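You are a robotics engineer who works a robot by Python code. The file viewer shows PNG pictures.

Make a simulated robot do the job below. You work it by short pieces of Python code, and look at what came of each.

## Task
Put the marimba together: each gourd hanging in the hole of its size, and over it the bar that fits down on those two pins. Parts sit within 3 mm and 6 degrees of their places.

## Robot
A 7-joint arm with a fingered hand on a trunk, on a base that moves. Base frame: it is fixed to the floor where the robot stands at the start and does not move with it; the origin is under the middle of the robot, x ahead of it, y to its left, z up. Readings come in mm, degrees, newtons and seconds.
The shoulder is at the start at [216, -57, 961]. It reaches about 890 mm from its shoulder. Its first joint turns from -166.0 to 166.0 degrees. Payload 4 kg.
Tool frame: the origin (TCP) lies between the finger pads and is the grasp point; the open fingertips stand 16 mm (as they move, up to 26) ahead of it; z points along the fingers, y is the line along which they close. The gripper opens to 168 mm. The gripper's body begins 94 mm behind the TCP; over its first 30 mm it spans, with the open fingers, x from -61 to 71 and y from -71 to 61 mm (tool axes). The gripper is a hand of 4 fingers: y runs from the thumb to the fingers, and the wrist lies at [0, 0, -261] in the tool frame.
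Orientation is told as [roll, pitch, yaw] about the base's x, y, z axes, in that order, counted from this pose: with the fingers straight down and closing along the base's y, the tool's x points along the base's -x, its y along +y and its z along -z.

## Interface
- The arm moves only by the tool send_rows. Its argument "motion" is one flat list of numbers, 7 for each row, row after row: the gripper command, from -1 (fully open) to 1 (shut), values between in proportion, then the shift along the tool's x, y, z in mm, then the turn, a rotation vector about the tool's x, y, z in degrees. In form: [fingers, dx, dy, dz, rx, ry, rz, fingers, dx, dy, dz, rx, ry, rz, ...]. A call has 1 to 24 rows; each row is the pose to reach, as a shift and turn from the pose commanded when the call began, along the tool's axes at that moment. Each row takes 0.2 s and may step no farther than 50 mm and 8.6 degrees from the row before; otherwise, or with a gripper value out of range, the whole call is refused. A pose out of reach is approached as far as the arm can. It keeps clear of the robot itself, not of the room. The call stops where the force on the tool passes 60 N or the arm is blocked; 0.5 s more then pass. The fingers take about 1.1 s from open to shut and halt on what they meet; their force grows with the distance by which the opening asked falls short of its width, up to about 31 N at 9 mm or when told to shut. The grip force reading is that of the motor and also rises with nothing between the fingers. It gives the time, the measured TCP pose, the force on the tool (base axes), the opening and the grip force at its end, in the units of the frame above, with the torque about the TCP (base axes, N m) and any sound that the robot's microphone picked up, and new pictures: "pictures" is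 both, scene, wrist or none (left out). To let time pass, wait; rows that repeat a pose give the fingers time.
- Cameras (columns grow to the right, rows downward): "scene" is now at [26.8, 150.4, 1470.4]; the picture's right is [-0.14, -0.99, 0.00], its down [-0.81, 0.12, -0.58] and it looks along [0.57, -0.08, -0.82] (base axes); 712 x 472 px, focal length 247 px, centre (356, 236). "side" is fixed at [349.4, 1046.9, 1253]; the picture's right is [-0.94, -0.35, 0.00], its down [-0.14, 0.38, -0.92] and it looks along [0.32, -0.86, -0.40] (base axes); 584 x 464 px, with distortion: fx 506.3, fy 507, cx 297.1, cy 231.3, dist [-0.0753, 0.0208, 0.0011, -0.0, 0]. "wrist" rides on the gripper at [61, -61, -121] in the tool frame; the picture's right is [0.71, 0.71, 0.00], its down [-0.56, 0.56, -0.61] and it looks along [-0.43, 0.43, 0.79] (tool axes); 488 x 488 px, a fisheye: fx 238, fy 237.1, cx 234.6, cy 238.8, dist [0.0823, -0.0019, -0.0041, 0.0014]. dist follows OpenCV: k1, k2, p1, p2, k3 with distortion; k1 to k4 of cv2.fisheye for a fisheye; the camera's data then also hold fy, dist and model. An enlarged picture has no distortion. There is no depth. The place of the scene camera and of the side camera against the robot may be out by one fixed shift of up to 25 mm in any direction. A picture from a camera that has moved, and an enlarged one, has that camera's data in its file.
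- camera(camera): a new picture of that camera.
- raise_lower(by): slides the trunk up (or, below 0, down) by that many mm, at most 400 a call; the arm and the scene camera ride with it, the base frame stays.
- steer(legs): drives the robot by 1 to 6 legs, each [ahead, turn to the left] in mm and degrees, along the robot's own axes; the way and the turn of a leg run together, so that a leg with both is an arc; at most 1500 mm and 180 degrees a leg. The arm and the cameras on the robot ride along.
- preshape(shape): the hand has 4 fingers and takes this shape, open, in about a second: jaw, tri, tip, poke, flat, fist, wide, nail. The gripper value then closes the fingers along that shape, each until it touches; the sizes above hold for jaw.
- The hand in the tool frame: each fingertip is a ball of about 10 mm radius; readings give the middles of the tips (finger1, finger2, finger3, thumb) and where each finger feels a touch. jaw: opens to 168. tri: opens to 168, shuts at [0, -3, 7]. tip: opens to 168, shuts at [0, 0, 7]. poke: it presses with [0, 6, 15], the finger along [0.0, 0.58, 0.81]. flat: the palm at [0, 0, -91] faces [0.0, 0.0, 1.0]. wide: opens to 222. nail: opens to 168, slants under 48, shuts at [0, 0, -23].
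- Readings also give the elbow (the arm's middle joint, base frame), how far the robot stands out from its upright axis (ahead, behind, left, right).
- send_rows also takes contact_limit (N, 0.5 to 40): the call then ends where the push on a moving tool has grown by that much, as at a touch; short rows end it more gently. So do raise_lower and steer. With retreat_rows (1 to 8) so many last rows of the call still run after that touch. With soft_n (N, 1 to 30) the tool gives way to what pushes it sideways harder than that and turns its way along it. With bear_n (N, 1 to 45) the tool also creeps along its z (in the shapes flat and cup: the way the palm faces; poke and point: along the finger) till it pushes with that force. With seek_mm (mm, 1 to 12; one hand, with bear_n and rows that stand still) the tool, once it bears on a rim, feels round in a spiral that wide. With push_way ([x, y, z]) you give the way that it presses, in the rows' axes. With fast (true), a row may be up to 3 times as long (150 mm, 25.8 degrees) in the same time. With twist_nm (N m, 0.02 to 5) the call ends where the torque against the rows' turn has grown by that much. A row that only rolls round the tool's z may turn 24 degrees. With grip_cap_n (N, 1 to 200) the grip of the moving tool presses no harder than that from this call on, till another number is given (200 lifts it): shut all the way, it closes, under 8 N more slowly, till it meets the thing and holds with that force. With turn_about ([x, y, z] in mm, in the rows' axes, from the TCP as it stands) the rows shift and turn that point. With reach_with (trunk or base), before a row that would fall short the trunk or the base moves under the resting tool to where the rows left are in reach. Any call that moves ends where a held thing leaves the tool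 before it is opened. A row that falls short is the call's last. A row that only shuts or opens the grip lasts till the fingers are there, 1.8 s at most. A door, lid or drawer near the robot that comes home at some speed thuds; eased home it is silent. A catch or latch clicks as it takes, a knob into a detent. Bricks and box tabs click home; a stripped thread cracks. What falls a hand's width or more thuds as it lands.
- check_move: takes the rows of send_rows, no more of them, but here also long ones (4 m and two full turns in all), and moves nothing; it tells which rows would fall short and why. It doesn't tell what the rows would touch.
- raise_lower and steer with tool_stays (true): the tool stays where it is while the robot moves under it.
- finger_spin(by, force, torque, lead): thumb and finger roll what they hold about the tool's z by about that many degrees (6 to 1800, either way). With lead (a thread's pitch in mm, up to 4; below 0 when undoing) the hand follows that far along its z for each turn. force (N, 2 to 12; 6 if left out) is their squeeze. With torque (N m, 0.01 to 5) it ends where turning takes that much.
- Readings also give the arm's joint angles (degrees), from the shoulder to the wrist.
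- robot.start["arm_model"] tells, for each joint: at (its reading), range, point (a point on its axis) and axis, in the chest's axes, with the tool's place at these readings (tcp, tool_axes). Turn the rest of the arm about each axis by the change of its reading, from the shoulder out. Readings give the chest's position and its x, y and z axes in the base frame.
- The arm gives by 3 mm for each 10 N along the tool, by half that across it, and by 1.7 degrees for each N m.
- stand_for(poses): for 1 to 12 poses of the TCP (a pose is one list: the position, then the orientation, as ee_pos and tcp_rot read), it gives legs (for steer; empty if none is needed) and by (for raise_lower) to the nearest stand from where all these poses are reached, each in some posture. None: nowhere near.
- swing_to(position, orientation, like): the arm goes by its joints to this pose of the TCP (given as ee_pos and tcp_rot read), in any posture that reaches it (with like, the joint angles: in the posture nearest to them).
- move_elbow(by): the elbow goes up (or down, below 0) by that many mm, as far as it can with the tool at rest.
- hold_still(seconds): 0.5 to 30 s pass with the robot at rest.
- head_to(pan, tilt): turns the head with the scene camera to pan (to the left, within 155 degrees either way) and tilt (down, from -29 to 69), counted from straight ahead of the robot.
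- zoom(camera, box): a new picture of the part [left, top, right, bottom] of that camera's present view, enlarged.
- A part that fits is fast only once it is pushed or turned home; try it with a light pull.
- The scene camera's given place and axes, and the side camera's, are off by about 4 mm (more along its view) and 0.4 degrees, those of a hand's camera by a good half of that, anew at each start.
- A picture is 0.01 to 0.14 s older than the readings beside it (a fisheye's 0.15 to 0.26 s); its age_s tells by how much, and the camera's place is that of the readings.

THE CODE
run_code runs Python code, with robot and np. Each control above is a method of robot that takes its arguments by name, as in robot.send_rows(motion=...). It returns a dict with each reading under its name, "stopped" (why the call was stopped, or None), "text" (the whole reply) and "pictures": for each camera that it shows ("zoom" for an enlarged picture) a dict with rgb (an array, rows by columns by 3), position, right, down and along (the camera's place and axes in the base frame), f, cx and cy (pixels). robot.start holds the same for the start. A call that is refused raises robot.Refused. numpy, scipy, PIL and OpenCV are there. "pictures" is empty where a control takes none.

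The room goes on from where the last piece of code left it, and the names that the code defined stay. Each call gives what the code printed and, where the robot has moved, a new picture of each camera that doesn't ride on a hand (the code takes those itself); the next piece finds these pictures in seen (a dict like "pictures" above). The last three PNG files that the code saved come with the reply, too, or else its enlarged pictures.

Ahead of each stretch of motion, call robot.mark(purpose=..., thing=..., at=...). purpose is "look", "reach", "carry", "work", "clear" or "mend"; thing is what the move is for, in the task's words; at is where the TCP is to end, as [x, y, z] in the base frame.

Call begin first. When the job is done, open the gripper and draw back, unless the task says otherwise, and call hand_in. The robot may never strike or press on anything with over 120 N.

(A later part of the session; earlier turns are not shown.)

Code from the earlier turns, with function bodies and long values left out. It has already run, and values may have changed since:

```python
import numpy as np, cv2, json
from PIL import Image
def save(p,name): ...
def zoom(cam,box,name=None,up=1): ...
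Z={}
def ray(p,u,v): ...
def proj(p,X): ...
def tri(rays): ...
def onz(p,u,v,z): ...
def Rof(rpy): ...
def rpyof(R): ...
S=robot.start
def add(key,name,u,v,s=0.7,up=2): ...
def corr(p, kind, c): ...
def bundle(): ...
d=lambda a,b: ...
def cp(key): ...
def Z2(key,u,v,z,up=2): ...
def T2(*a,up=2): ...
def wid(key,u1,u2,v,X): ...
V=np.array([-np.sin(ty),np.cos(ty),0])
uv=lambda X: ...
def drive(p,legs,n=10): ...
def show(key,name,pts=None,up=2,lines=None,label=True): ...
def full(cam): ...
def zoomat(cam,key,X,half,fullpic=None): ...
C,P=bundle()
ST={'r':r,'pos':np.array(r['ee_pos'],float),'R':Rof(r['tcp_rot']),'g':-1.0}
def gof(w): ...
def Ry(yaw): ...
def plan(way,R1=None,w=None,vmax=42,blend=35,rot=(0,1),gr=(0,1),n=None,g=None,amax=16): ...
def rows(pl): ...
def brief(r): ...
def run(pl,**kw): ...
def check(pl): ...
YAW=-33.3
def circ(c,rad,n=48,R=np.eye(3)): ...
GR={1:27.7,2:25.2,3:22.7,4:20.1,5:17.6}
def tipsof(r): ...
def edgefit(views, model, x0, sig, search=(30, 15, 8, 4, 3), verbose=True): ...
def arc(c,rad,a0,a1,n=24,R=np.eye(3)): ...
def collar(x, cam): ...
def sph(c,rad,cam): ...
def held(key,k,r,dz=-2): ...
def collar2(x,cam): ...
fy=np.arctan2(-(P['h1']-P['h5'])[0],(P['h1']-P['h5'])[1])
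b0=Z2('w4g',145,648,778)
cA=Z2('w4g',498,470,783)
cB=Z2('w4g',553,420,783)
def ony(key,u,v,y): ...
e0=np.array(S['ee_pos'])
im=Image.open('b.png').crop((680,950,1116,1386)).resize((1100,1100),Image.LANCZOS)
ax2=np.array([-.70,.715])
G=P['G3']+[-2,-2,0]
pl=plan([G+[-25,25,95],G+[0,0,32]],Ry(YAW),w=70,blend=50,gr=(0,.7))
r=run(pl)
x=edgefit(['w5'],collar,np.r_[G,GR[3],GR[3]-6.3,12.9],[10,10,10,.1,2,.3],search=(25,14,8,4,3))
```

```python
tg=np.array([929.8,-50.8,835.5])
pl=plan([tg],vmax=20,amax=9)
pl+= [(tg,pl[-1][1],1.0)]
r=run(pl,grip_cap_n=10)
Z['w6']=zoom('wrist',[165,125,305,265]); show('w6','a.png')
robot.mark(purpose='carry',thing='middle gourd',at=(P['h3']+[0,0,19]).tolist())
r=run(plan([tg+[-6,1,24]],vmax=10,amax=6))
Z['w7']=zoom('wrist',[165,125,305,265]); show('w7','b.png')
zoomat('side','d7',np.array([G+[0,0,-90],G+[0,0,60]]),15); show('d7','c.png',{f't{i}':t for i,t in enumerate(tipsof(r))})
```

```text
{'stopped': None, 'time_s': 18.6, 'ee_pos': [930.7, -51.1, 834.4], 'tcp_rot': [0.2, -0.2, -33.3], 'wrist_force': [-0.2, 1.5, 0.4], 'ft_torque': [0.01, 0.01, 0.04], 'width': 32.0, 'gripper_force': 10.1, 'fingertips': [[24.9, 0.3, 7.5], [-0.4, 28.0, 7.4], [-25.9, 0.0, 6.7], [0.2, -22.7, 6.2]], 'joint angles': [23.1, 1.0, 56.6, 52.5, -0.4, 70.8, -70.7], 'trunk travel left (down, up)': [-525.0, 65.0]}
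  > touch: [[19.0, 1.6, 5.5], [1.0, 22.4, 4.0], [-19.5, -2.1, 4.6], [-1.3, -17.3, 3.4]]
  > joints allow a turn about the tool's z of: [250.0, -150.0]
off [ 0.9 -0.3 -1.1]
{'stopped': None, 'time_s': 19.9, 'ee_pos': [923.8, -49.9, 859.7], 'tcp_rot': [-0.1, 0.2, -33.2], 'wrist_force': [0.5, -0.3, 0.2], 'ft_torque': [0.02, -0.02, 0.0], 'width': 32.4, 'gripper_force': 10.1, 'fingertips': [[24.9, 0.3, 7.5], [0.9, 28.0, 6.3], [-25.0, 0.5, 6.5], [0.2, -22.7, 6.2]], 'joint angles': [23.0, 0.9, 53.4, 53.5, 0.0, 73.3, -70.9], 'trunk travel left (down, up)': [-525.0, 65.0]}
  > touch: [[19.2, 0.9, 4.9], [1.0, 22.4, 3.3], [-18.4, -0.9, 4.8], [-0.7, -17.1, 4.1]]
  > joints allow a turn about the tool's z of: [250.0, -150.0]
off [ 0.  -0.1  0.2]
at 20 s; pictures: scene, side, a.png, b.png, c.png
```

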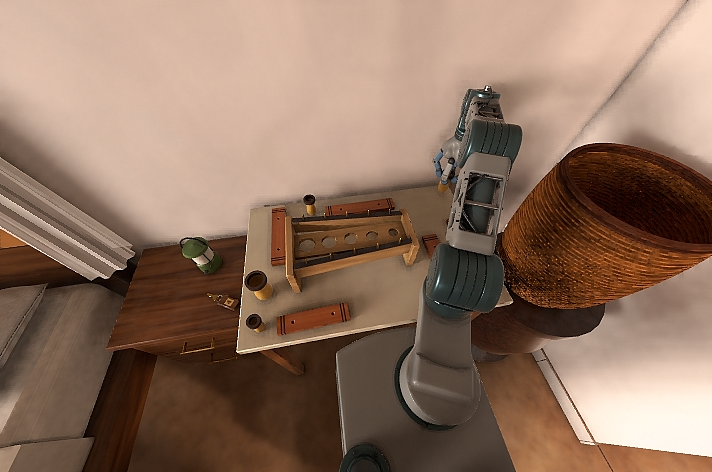

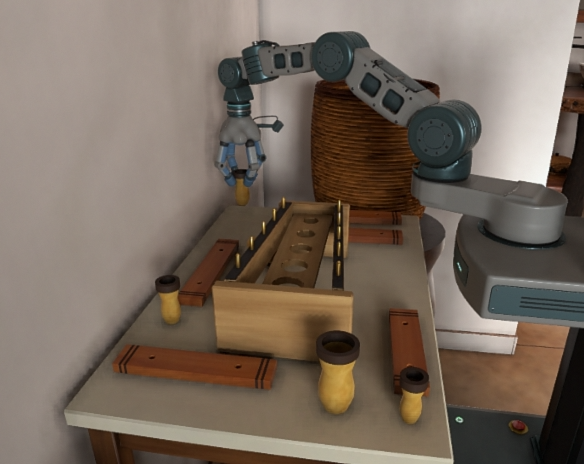

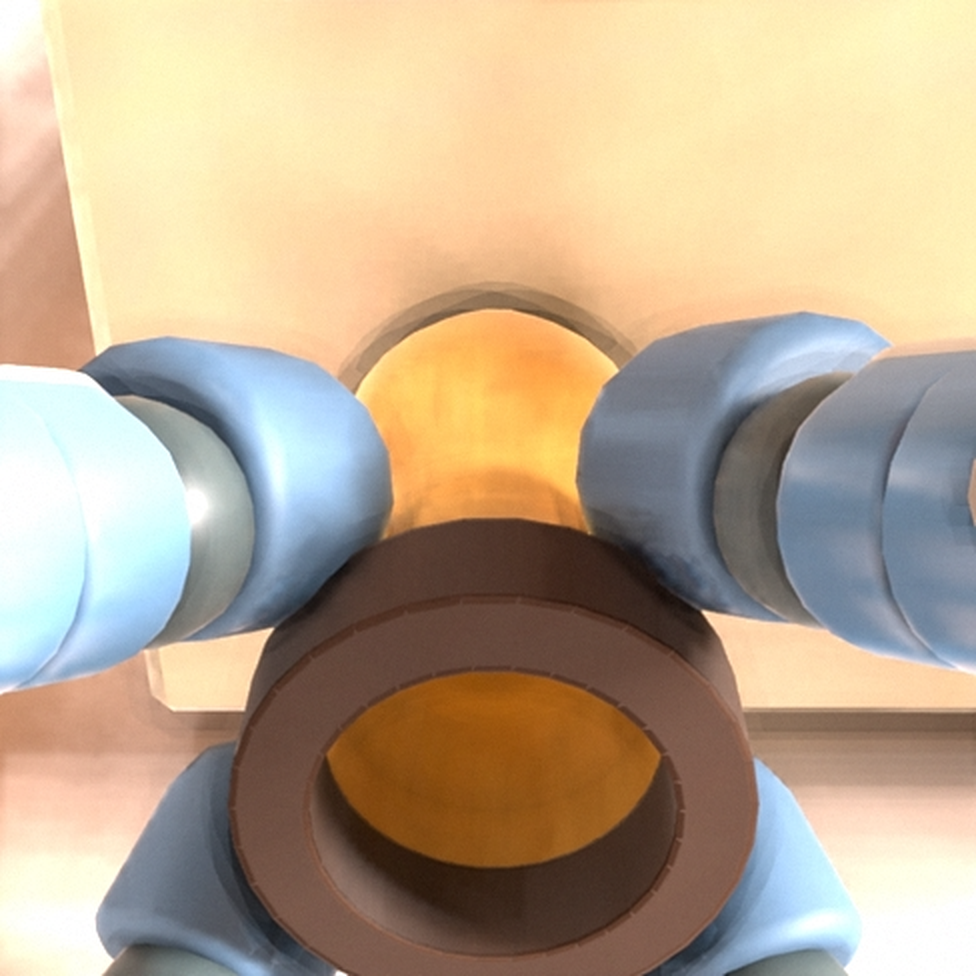

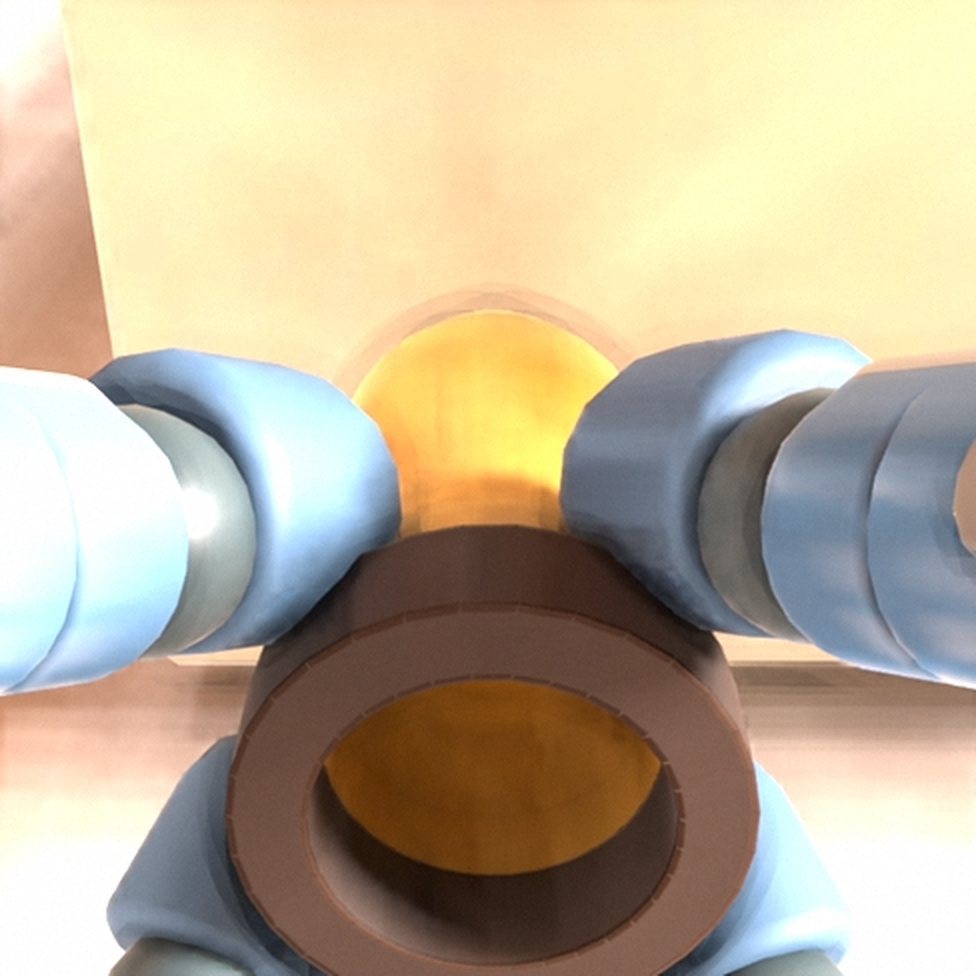

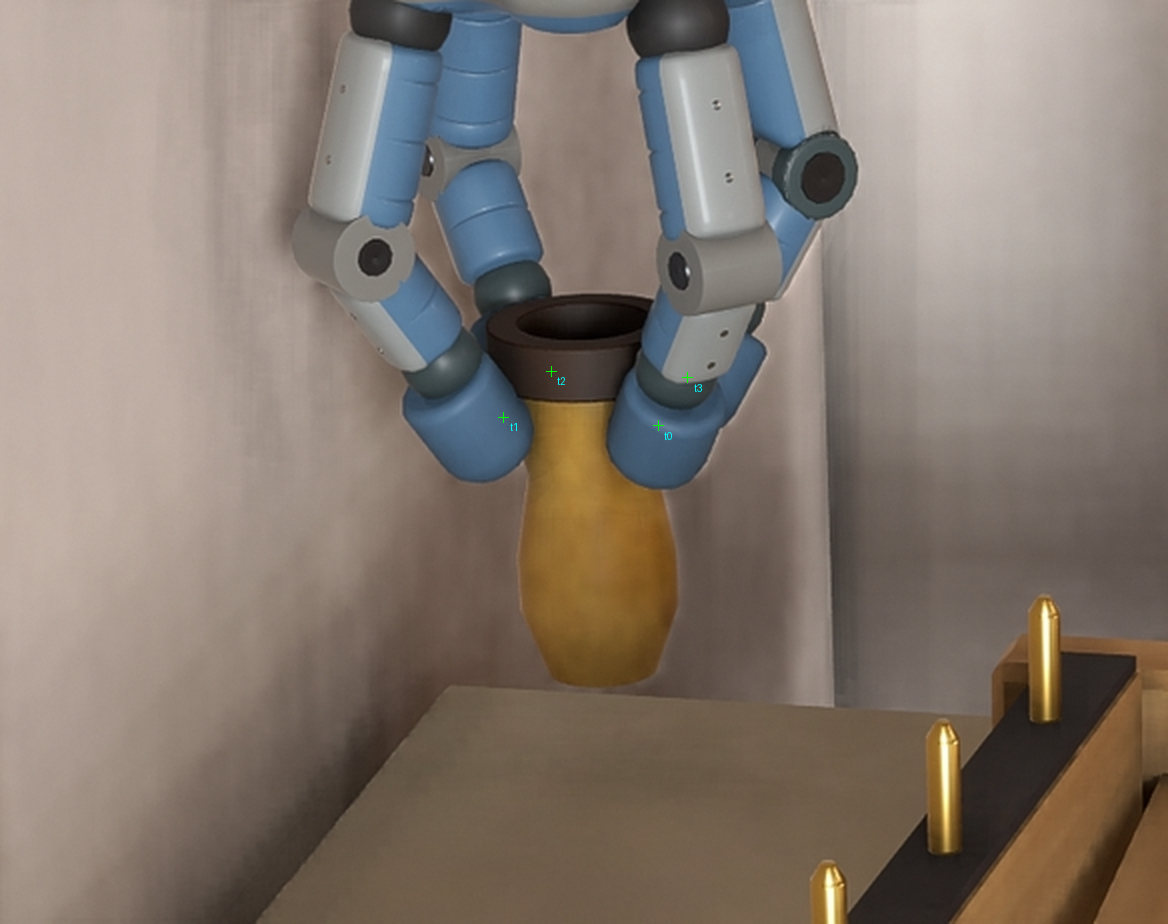

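```python
H=P['h3']+[-1.5,-1.5,0]
off=Ry(YAW)@np.array([0,2.6,0])
hov=H-off+[0,0,76.5+12]
p0=ST['pos']
pl=plan([np.r_[p0[:2]*.7+H[:2]*.3,1008],np.r_[hov[:2],1008],hov],blend=[90,35],vmax=38,amax=12)
for p,_,_ in pl: print(uv(p),end=' ')
r=run(pl)
zoomat('wrist','w8',np.array([H,ST['pos']+[0,0,25]]),42); show('w8','a.png',P,lines=[circ(P['h3'],20.3)])
zoomat('side','d8',np.array([H,ST['pos']]),25); show('d8','b.png',P,lines=[circ(P['h3'],20.3)])
zoomat('scene','s8',np.array([H,ST['pos']]),25); show('s8','c.png',P,lines=[circ(P['h3'],20.3)])
```

```text
[ 894.2 -224.8  864.5] [ 888.3 -214.1  877.9] [ 878.7 -196.6  899.6] [ 867.  -175.3  926.1] [ 855.1 -153.7  952.2] [ 841.7 -129.4  974.8] [ 826.4 -101.8  992. ] [ 809.8  -72.  1003. ] [ 792.5  -41.  1007.7] [ 775.    -9.6 1008. ] [ 757.4   21.7 1008. ] [ 739.9   53.1 1008. ] [ 722.4   84.4 1008. ] [ 704.8  115.7 1008. ] [ 687.3  147.  1006.9] [676.6 166.2 986.7] [676.1 167.1 964.1] [676.1 167.1 950.5] [676.1 167.1 945.9] {'stopped': None, 'time_s': 24.2, 'ee_pos': [629.9, 297.5, 945.5], 'tcp_rot': [-0.1, 0.2, -33.2], 'wrist_force': [0.8, -0.5, -1.0], 'ft_torque': [0.0, 0.03, 0.0], 'width': 31.9, 'gripper_force': 9.4, 'fingertips': [[24.9, 0.3, 7.5], [0.2, 26.8, 6.4], [-25.5, 0.1, 7.0], [0.2, -22.7, 6.2]], 'joint angles': [-10.6, -9.9, -13.3, 130.2, -0.3, 63.3, -26.2], 'trunk travel left (down, up)': [-525.0, 65.0]}
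  > touch: [[18.7, 0.4, 6.5], [1.3, 22.1, 3.7], [-18.7, -0.8, 6.1], [-1.4, -16.7, 3.8]]
  > joints allow a turn about the tool's z of: [220.0, -160.0]
off [-0.7  1.9 -0.4]
at 24 s; pictures: scene, side, a.png, b.png, c.png
```

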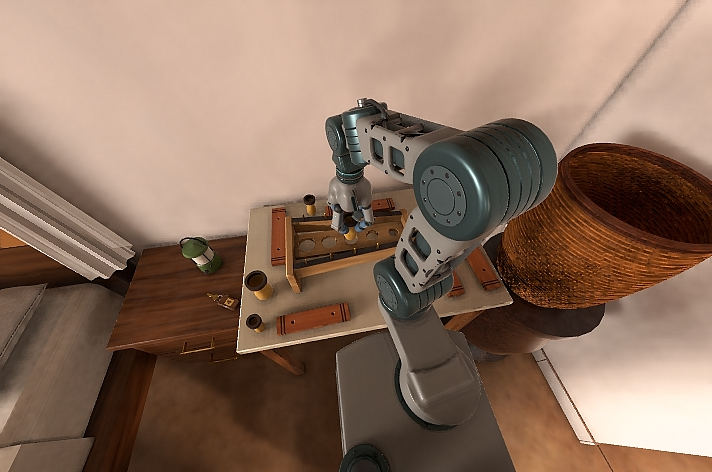

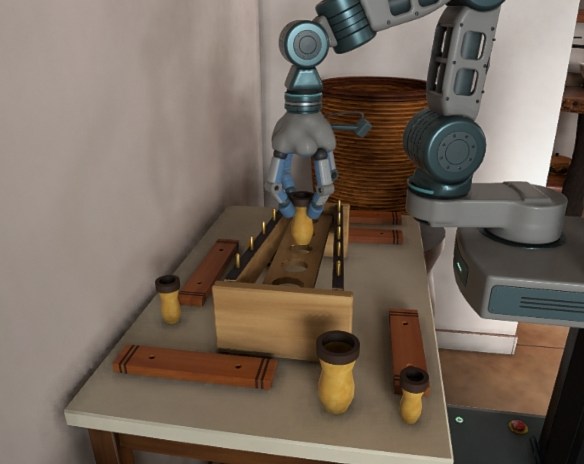

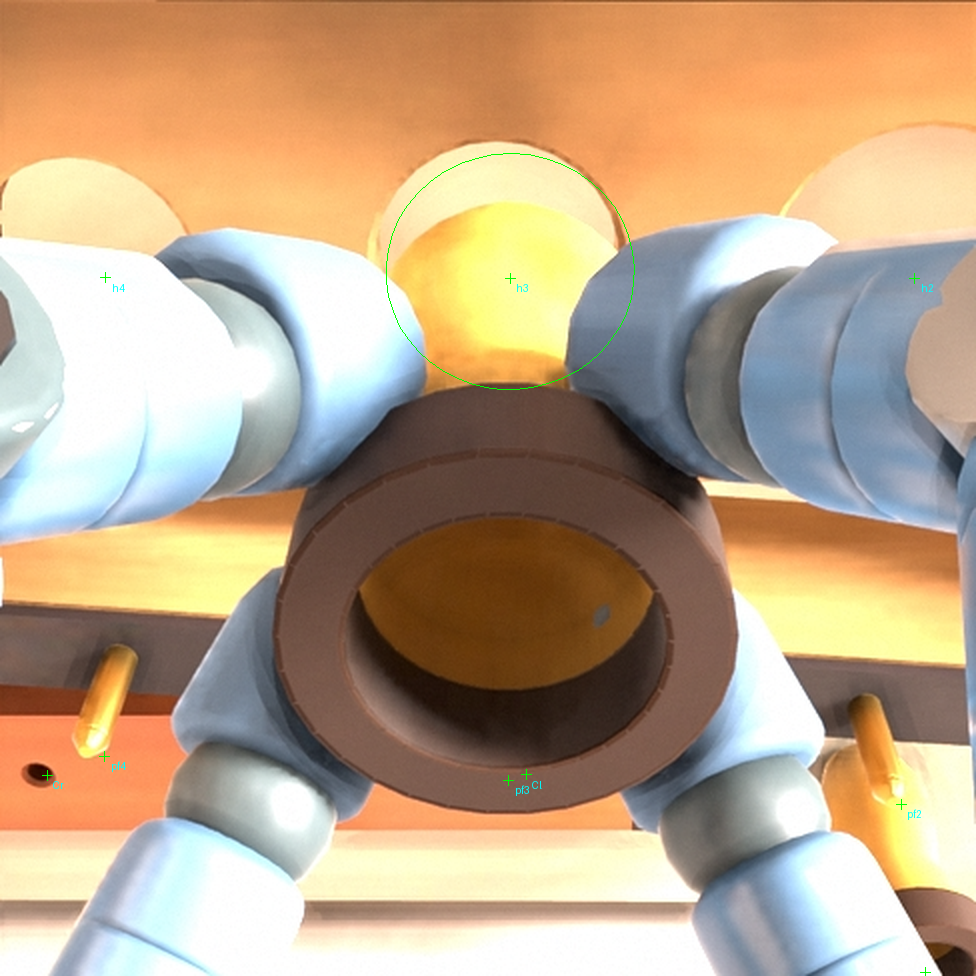

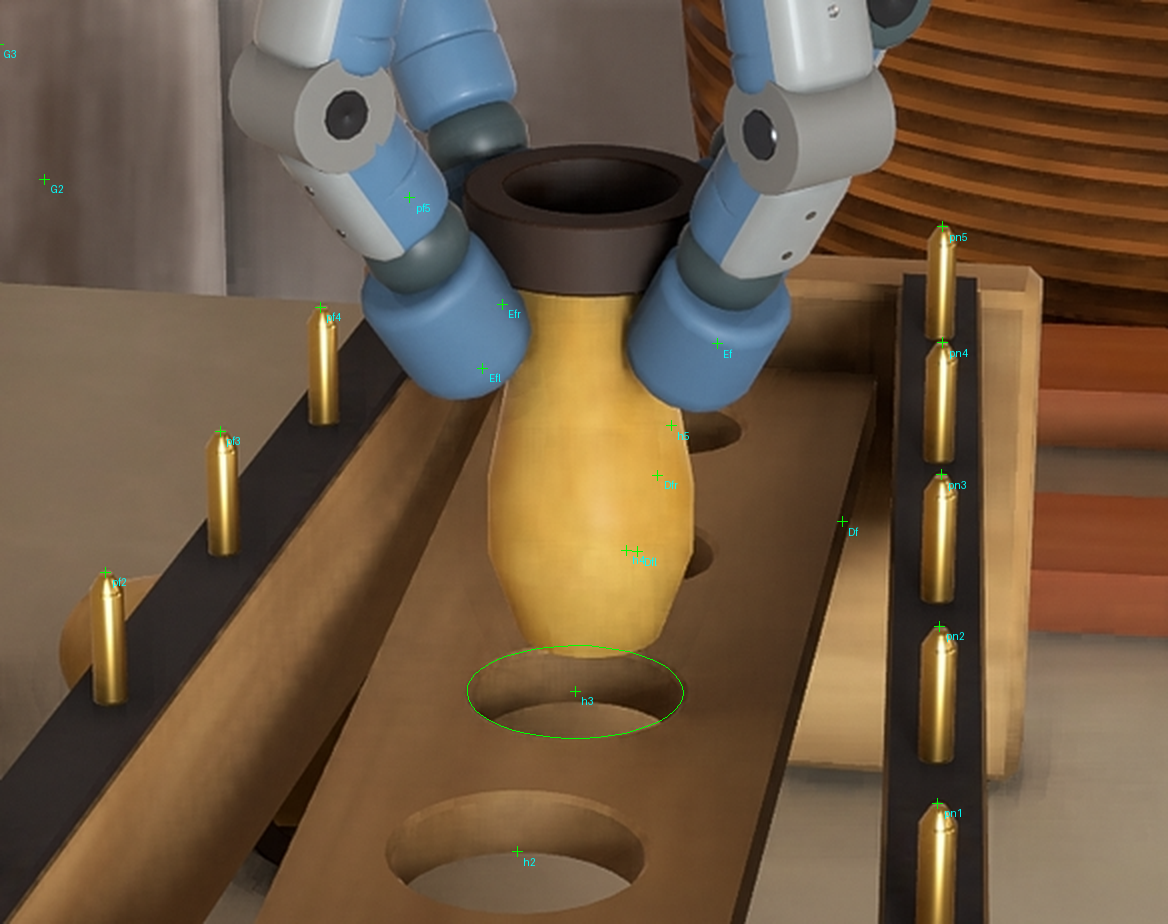

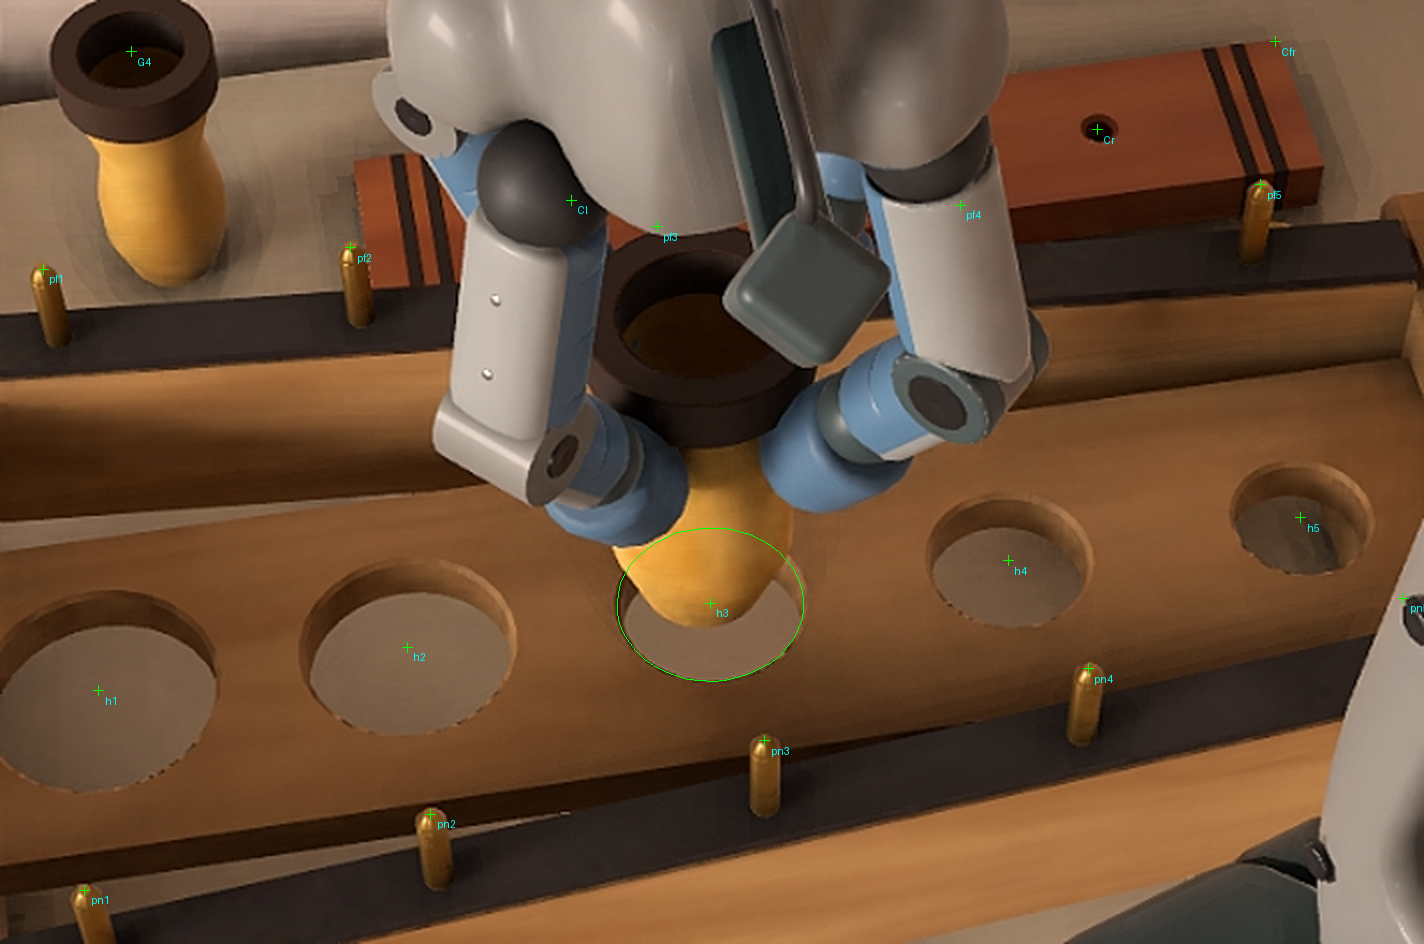

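```python
def axis_xy(obs):
    # obs: (key,u,v) points on a vertical axis, 2x pixels -> xy
    A=[];b=[]
    for k,u,v in obs:
        o,d=ray(cp(k),(u+.5)/2-.5,(v+.5)/2-.5); n=np.cross(d,[0,0,1]); n/=np.linalg.norm(n); A.append(n[:2]); b.append(n@o)
    return np.linalg.lstsq(np.array(A),np.array(b),rcond=None)[0]
gx=axis_xy([('d8',591,520),('s8',703,535)]); hx=axis_xy([('d8',576,691),('s8',710,605)]); dlt=np.r_[hx-gx,0]; print(gx,hx,dlt)
p0=ST['pos']+dlt
pl=plan([p0+[0,0,-12],np.r_[p0[:2],878.5]],blend=5,vmax=9,amax=6)
r=run(pl,contact_limit=6)
zoomat('side','d9',np.array([H,ST['pos']+[0,0,40]]),35); show('d9','a.png')
zoomat('scene','s9',np.array([H,ST['pos']]),35); show('s9','b.png')
```

```text
[630.  300.3] [633.3 299.3] [ 3.3 -1.   0. ]
{'stopped': None, 'time_s': 27.6, 'ee_pos': [633.8, 293.5, 878.8], 'tcp_rot': [-0.1, 0.2, -33.2], 'wrist_force': [-0.2, -1.0, 0.8], 'ft_torque': [0.02, 0.01, 0.04], 'width': 32.1, 'gripper_force': 9.7, 'fingertips': [[24.9, 0.3, 7.5], [0.2, 26.8, 6.4], [-24.8, 0.3, 6.1], [0.2, -22.7, 6.2]], 'joint angles': [-10.0, -9.9, -5.0, 137.3, -0.2, 47.9, -26.9], 'trunk travel left (down, up)': [-525.0, 65.0]}
  > touch: [[19.5, 1.0, 6.9], [1.5, 20.7, 4.0], [-17.9, -1.4, 5.5], [-0.7, -17.3, 4.3]]
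  > joints allow a turn about the tool's z of: [220.0, -160.0]
off [-0.1 -1.1  0.3]
at 28 s; pictures: scene, side, a.png, b.png
```

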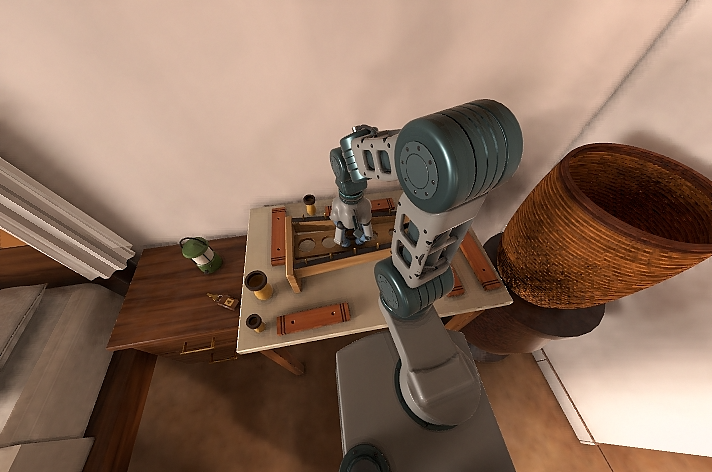

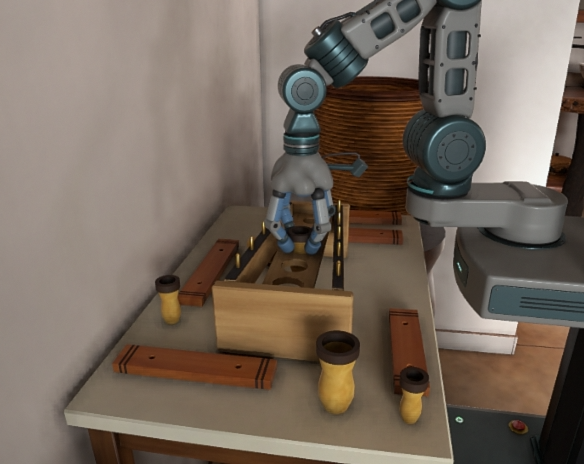

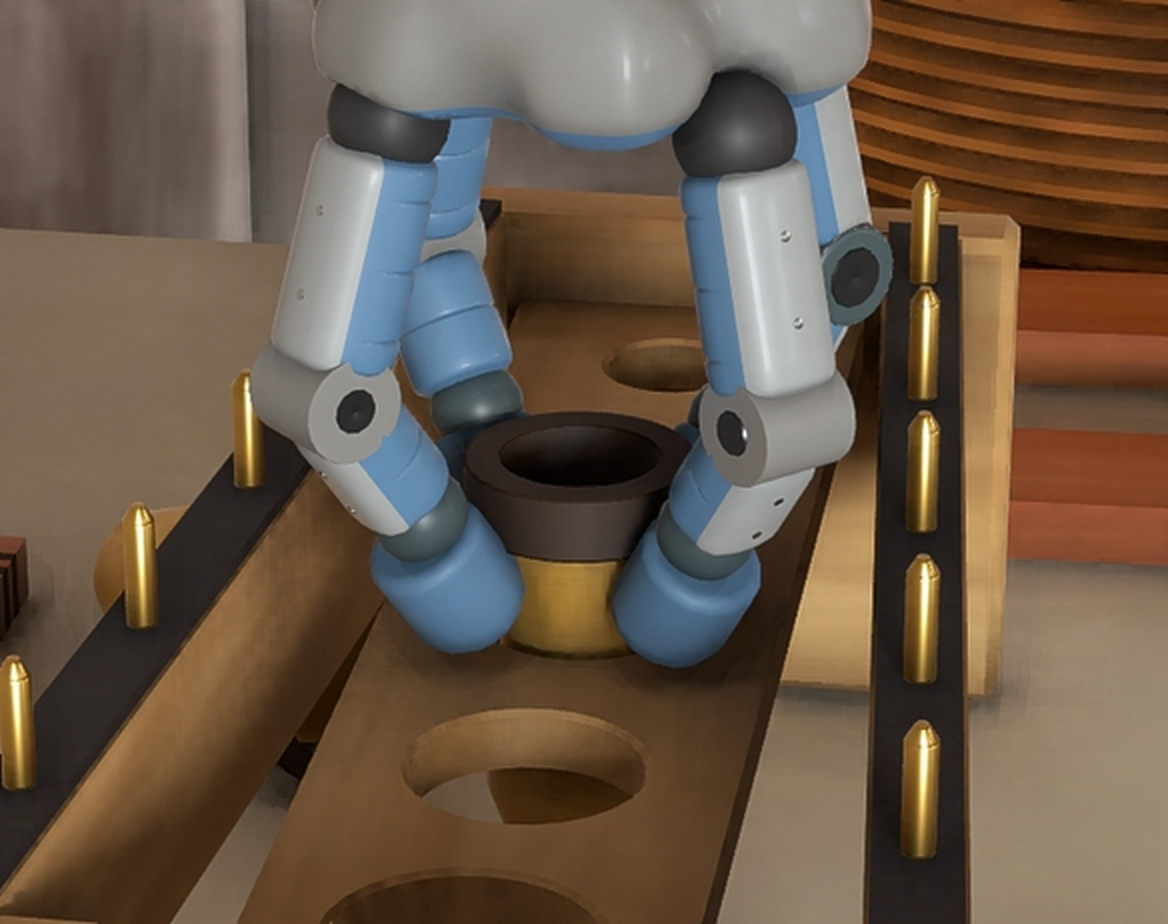

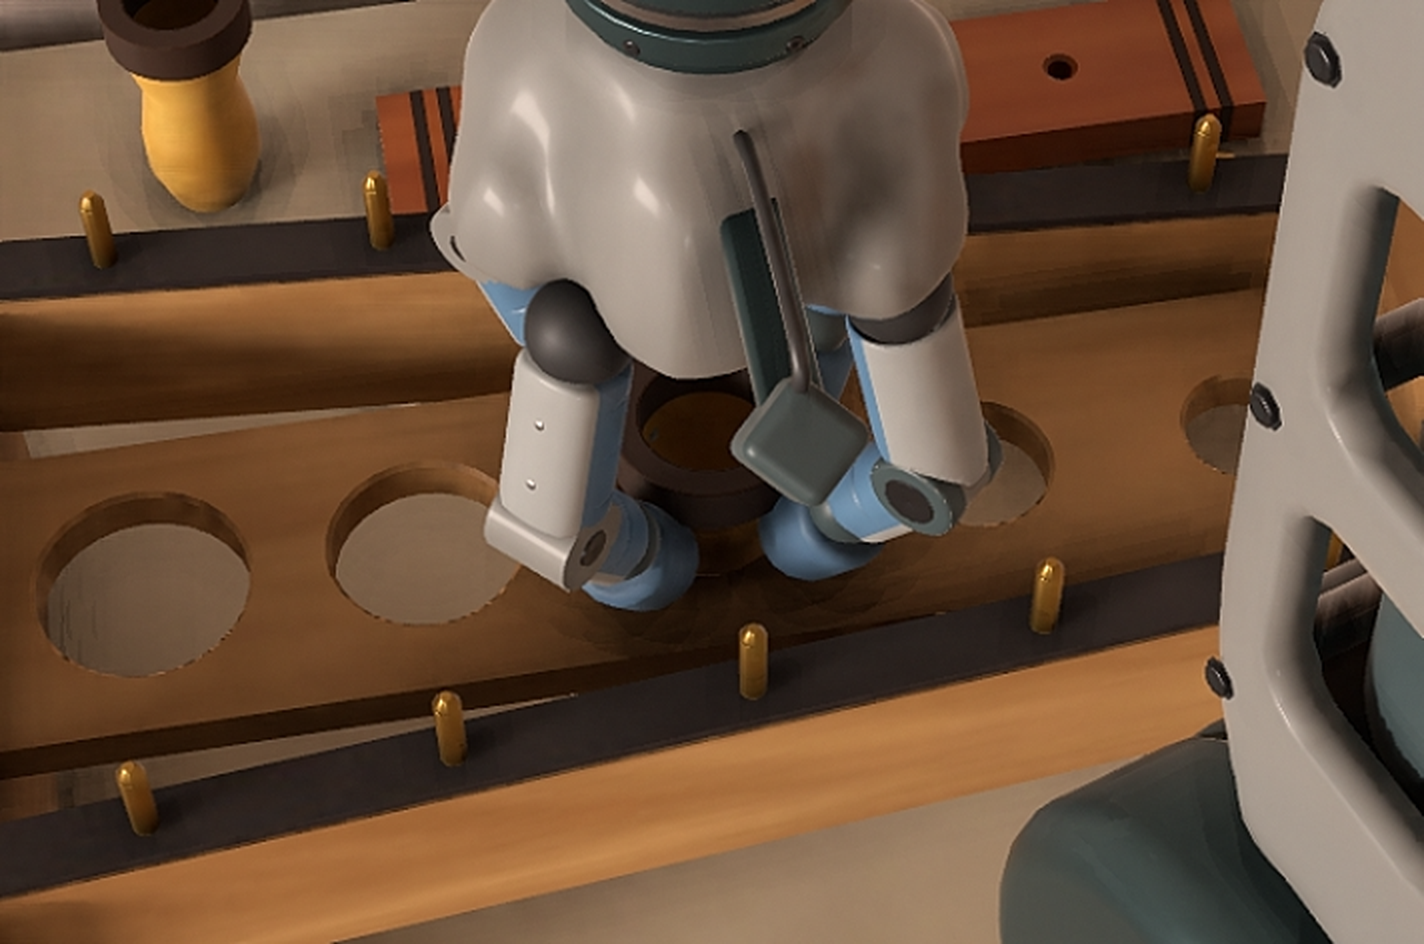

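```python
robot.mark(purpose='clear',thing='middle gourd',at=(ST['pos']+[0,0,70]).tolist())
p0=ST['pos'].copy()
r=run([(p0,ST['R'],gof(w)) for w in (38,44,54)])
zoomat('side','d10',np.array([H,ST['pos']+[0,0,40]]),35); show('d10','a.png',lines=[circ(P['h3']+[0,0,13],22.7)])
```

```text
{'stopped': None, 'time_s': 29.3, 'ee_pos': [633.8, 293.5, 879.0], 'tcp_rot': [-0.1, 0.2, -33.2], 'wrist_force': [0.7, 0.0, 0.0], 'ft_torque': [0.0, -0.04, 0.01], 'width': 53.0, 'gripper_force': 0.1, 'fingertips': [[36.9, 0.4, 7.0], [0.4, 35.4, 7.2], [-35.8, -0.1, 6.8], [0.2, -36.5, 7.2]], 'joint angles': [-10.0, -9.9, -5.1, 137.3, -0.2, 47.9, -26.9], 'trunk travel left (down, up)': [-525.0, 65.0]}
  > mean force: [0.02, -0.01, -0.23]
  > joints allow a turn about the tool's z of: [220.0, -160.0]
off [-0.1 -1.1  0.5]
at 29 s; pictures: scene, side, a.png
```

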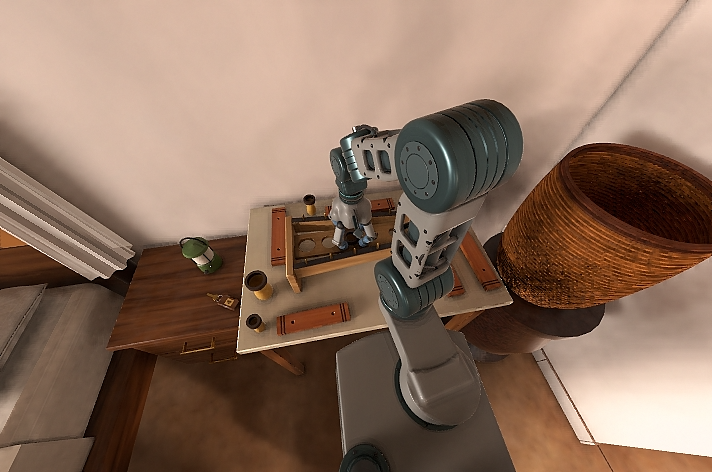

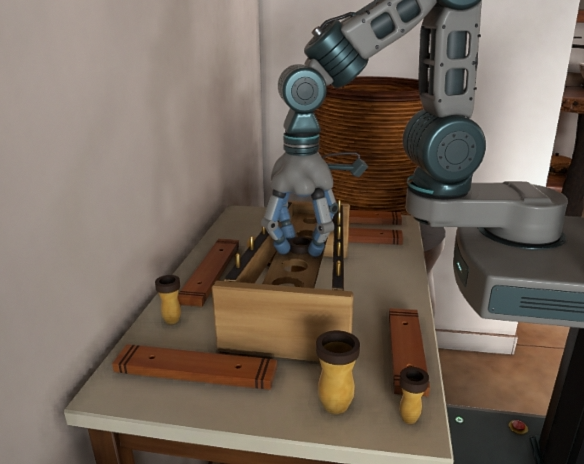

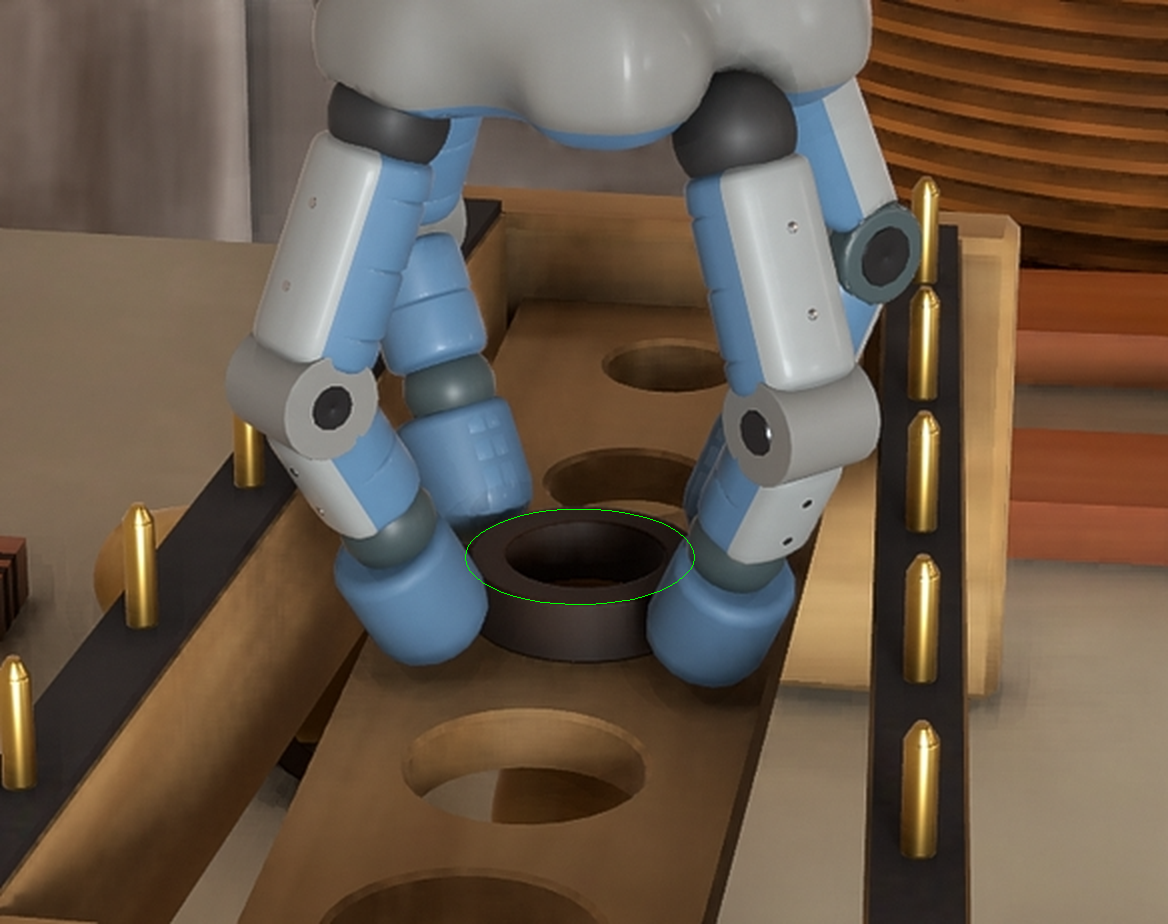

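```python
def look_gourd(k,G,key):
    zoomat('wrist',key,circ(G,GR[k]),25)
    x=edgefit([key],collar,np.r_[G,GR[k],GR[k]-6.6,12.9],[10,10,.05,2,2,.3],search=(25,14,8,4,3))
    show(key,'a.png',{'G':G},lines=collar(x,cp(key)))
    g=x[:3]+1.5*V; print('gourd',g,'minus hand',g-ST['r']['ee_pos'],'minus cmd',g-ST['pos']); return g
G=P['G4']+[-1.5,-1.5,0]
robot.mark(purpose='reach',thing='second-smallest gourd',at=(G+[0,0,-12]).tolist())
p0=ST['pos']
pl=plan([np.r_[p0[:2],955],np.r_[G[:2],950],G+[0,0,32]],w=64,blend=[35,55],gr=(.3,.8))
for p,_,_ in pl: print(uv(p),end=' ')
r=run(pl)
g=look_gourd(4,G,'w11')
```

```text
[679.2 165.5 887.6] [679.2 165.5 911.7] [688.5 170.9 947.8] [721.6 190.2 954. ] [755.9 210.1 953.1] [790.2 230.  952.3] [824.4 249.9 951.5] [858.5 269.6 947.9] [883.  283.9 922.9] [884.6 284.8 892.9] [884.6 284.8 874.7] [884.6 284.8 868.7] {'stopped': None, 'time_s': 32.1, 'ee_pos': [812.9, 453.3, 869.4], 'tcp_rot': [-0.1, 0.2, -33.2], 'wrist_force': [-1.1, 0.3, 0.2], 'ft_torque': [0.0, -0.01, -0.02], 'width': 62.0, 'gripper_force': 0.0, 'fingertips': [[40.7, 0.3, 7.5], [-0.6, 41.4, 6.8], [-40.5, -0.4, 6.8], [0.3, -41.0, 6.8]], 'joint angles': [-16.9, -6.4, 42.6, 70.6, -0.4, 67.0, -23.4], 'trunk travel left (down, up)': [-525.0, 65.0]}
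  > joints allow a turn about the tool's z of: [200.0, -150.0]
off [0.7 1.6 0.7]
fit [813.92, 449.51, 836.7, 20.43, 14.07, 12.93] n 90 med 0.22
gourd [813.6 451.  836.7] minus hand [  0.7  -2.3 -32.7] minus cmd [  1.5  -0.7 -32. ]
at 32 s; pictures: scene, side, a.png
```

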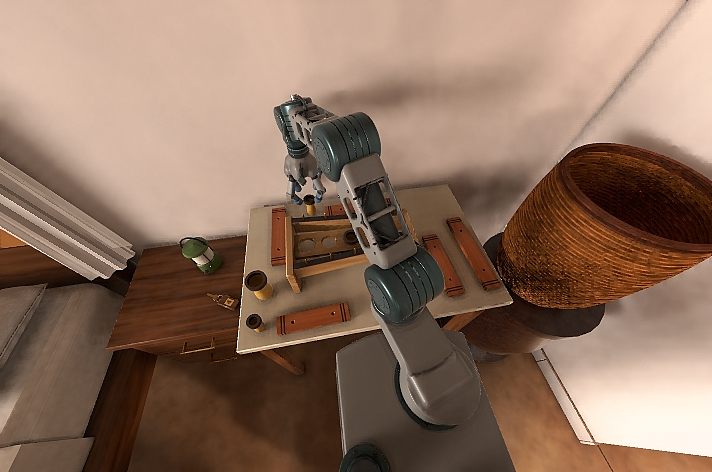

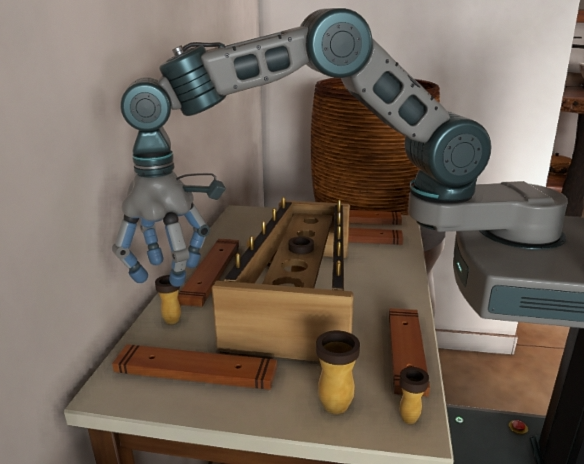

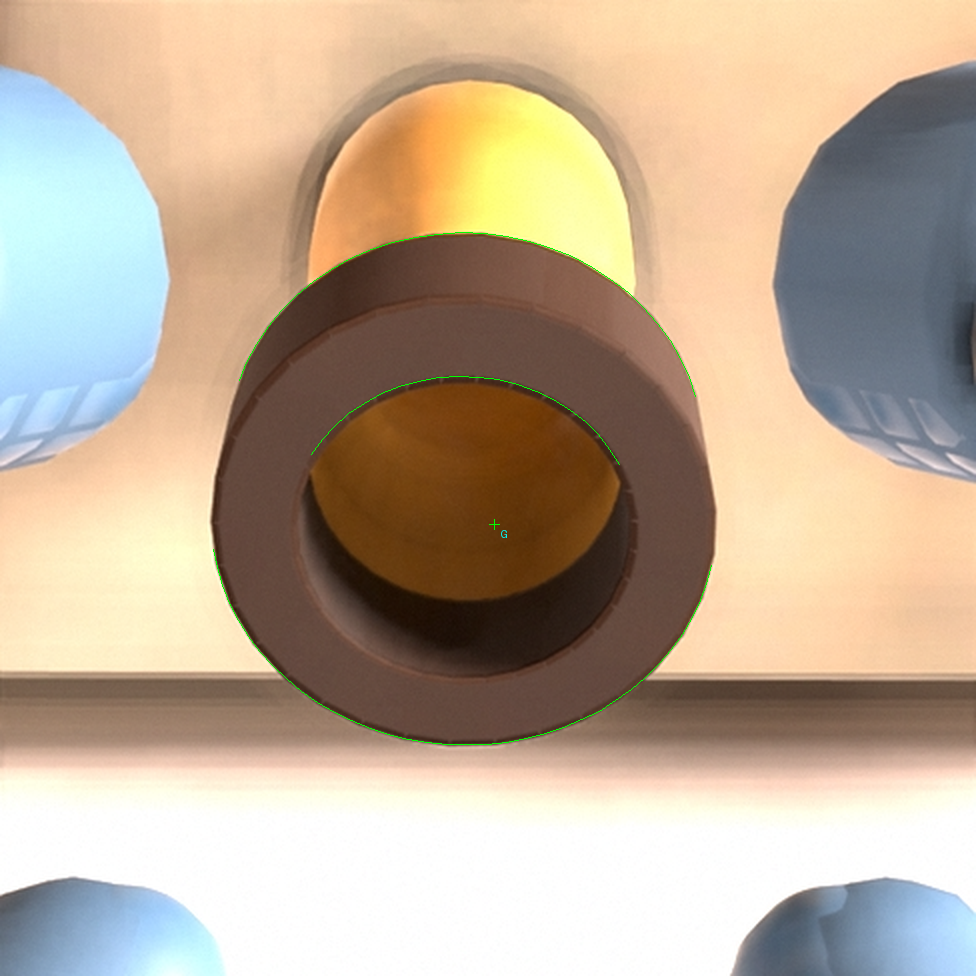

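```python
def grasp_gourd(k,g):
    tg=g+[-.5,-.7,-11]
    pl=plan([tg],vmax=20,amax=9); pl+= [(tg,pl[-1][1],1.0)]
    r=run(pl,grip_cap_n=10)
    ft=np.array(r['fingertips']); ok=abs(r['width']-(2*GR[k]-13.3))<4 and r['gripper_force']>5
    print('grasp ok',ok); return r,ok
def look_hole(k,n):
    H=P[f'h{k}']; hr=[0,25.7,23,20.3,17.7,15.2][k]
    zoomat('side',f'd{n}',np.array([H,ST['pos']]),25); show(f'd{n}','a.png',{'h':H},lines=[circ(H,hr),[H,H+[0,0,70]]])
    zoomat('scene',f's{n}',np.array([H,ST['pos']]),25); show(f's{n}','b.png',{'h':H},lines=[circ(H,hr),[H,H+[0,0,70]]])
    zoomat('wrist',f'w{n}',np.array([H,ST['pos']+[0,0,25]]),42); show(f'w{n}','c.png',{'h':H},lines=[circ(H,hr)])
r,ok=grasp_gourd(4,g)
if ok:
    H=P['h4']; robot.mark(purpose='carry',thing='second-smallest gourd',at=(H+[0,0,21]).tolist())
    hov=H+[0.3,-5.0,67+12]; p0=ST['pos']
    pl=plan([p0+[0,0,40],np.r_[p0[:2]*.8+H[:2]*.2,1000],np.r_[hov[:2],1000],hov],blend=[20,60,35],vmax=38,amax=12)
    for p,_,_ in pl: print(uv(p),end=' ')
    r=run(pl); look_hole(4,12)
```

```text
{'stopped': None, 'time_s': 35.3, 'ee_pos': [812.6, 450.0, 825.4], 'tcp_rot': [-0.1, 0.2, -33.2], 'wrist_force': [-0.8, 0.2, -0.6], 'ft_torque': [-0.03, -0.02, 0.0], 'width': 28.5, 'gripper_force': 10.0, 'fingertips': [[21.5, -0.2, 7.3], [-0.6, 25.9, 5.9], [-22.9, -0.5, 5.8], [0.6, -22.1, 5.0]], 'joint angles': [-16.6, -6.7, 45.8, 74.0, -0.3, 60.3, -23.5], 'trunk travel left (down, up)': [-525.0, 65.0]}
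  > touch: [[16.4, 0.8, 6.1], [-1.7, 18.0, 4.8], [-17.2, 1.7, 4.6], [1.3, -13.8, 4.7]]
  > joints allow a turn about the tool's z of: [200.0, -150.0]
off [-0.5 -0.3 -0.3]
grasp ok True
[885.3 283.2 832.4] [885.2 283.2 850.3] [881.2 279.6 878.7] [871.3 271.  911.6] [861.2 262.2 944.4] [847.4 250.  974.4] [825.8 230.7 994. ] [ 800.   207.5 1000. ] [ 773.7  183.8 1000. ] [ 747.4  160.1 1000. ] [ 721.1  136.4 1000. ] [695.  112.8 998.3] [680.1  99.4 976.7] [679.6  98.9 954.4] [679.6  98.9 941. ] [679.6  98.9 936.5] {'stopped': None, 'time_s': 39.0, 'ee_pos': [647.5, 230.8, 937.6], 'tcp_rot': [-0.1, 0.2, -33.2], 'wrist_force': [-0.4, 0.6, 0.1], 'ft_torque': [0.02, 0.0, 0.04], 'width': 28.9, 'gripper_force': 10.2, 'fingertips': [[21.5, -0.2, 7.3], [-0.8, 23.4, 5.7], [-22.9, -0.5, 5.8], [-0.2, -20.9, 6.3]], 'joint angles': [-3.2, -6.2, -14.6, 133.3, -0.2, 61.6, -37.4], 'trunk travel left (down, up)': [-525.0, 65.0]}
  > touch: [[15.9, 1.3, 5.3], [-1.0, 18.0, 4.8], [-17.3, 0.8, 5.5], [0.9, -14.0, 5.4]]
  > joints allow a turn about the tool's z of: [230.0, -150.0]
off [0.2 1.4 1.1]
at 39 s; pictures: scene, side, a.png, b.png, c.png
```

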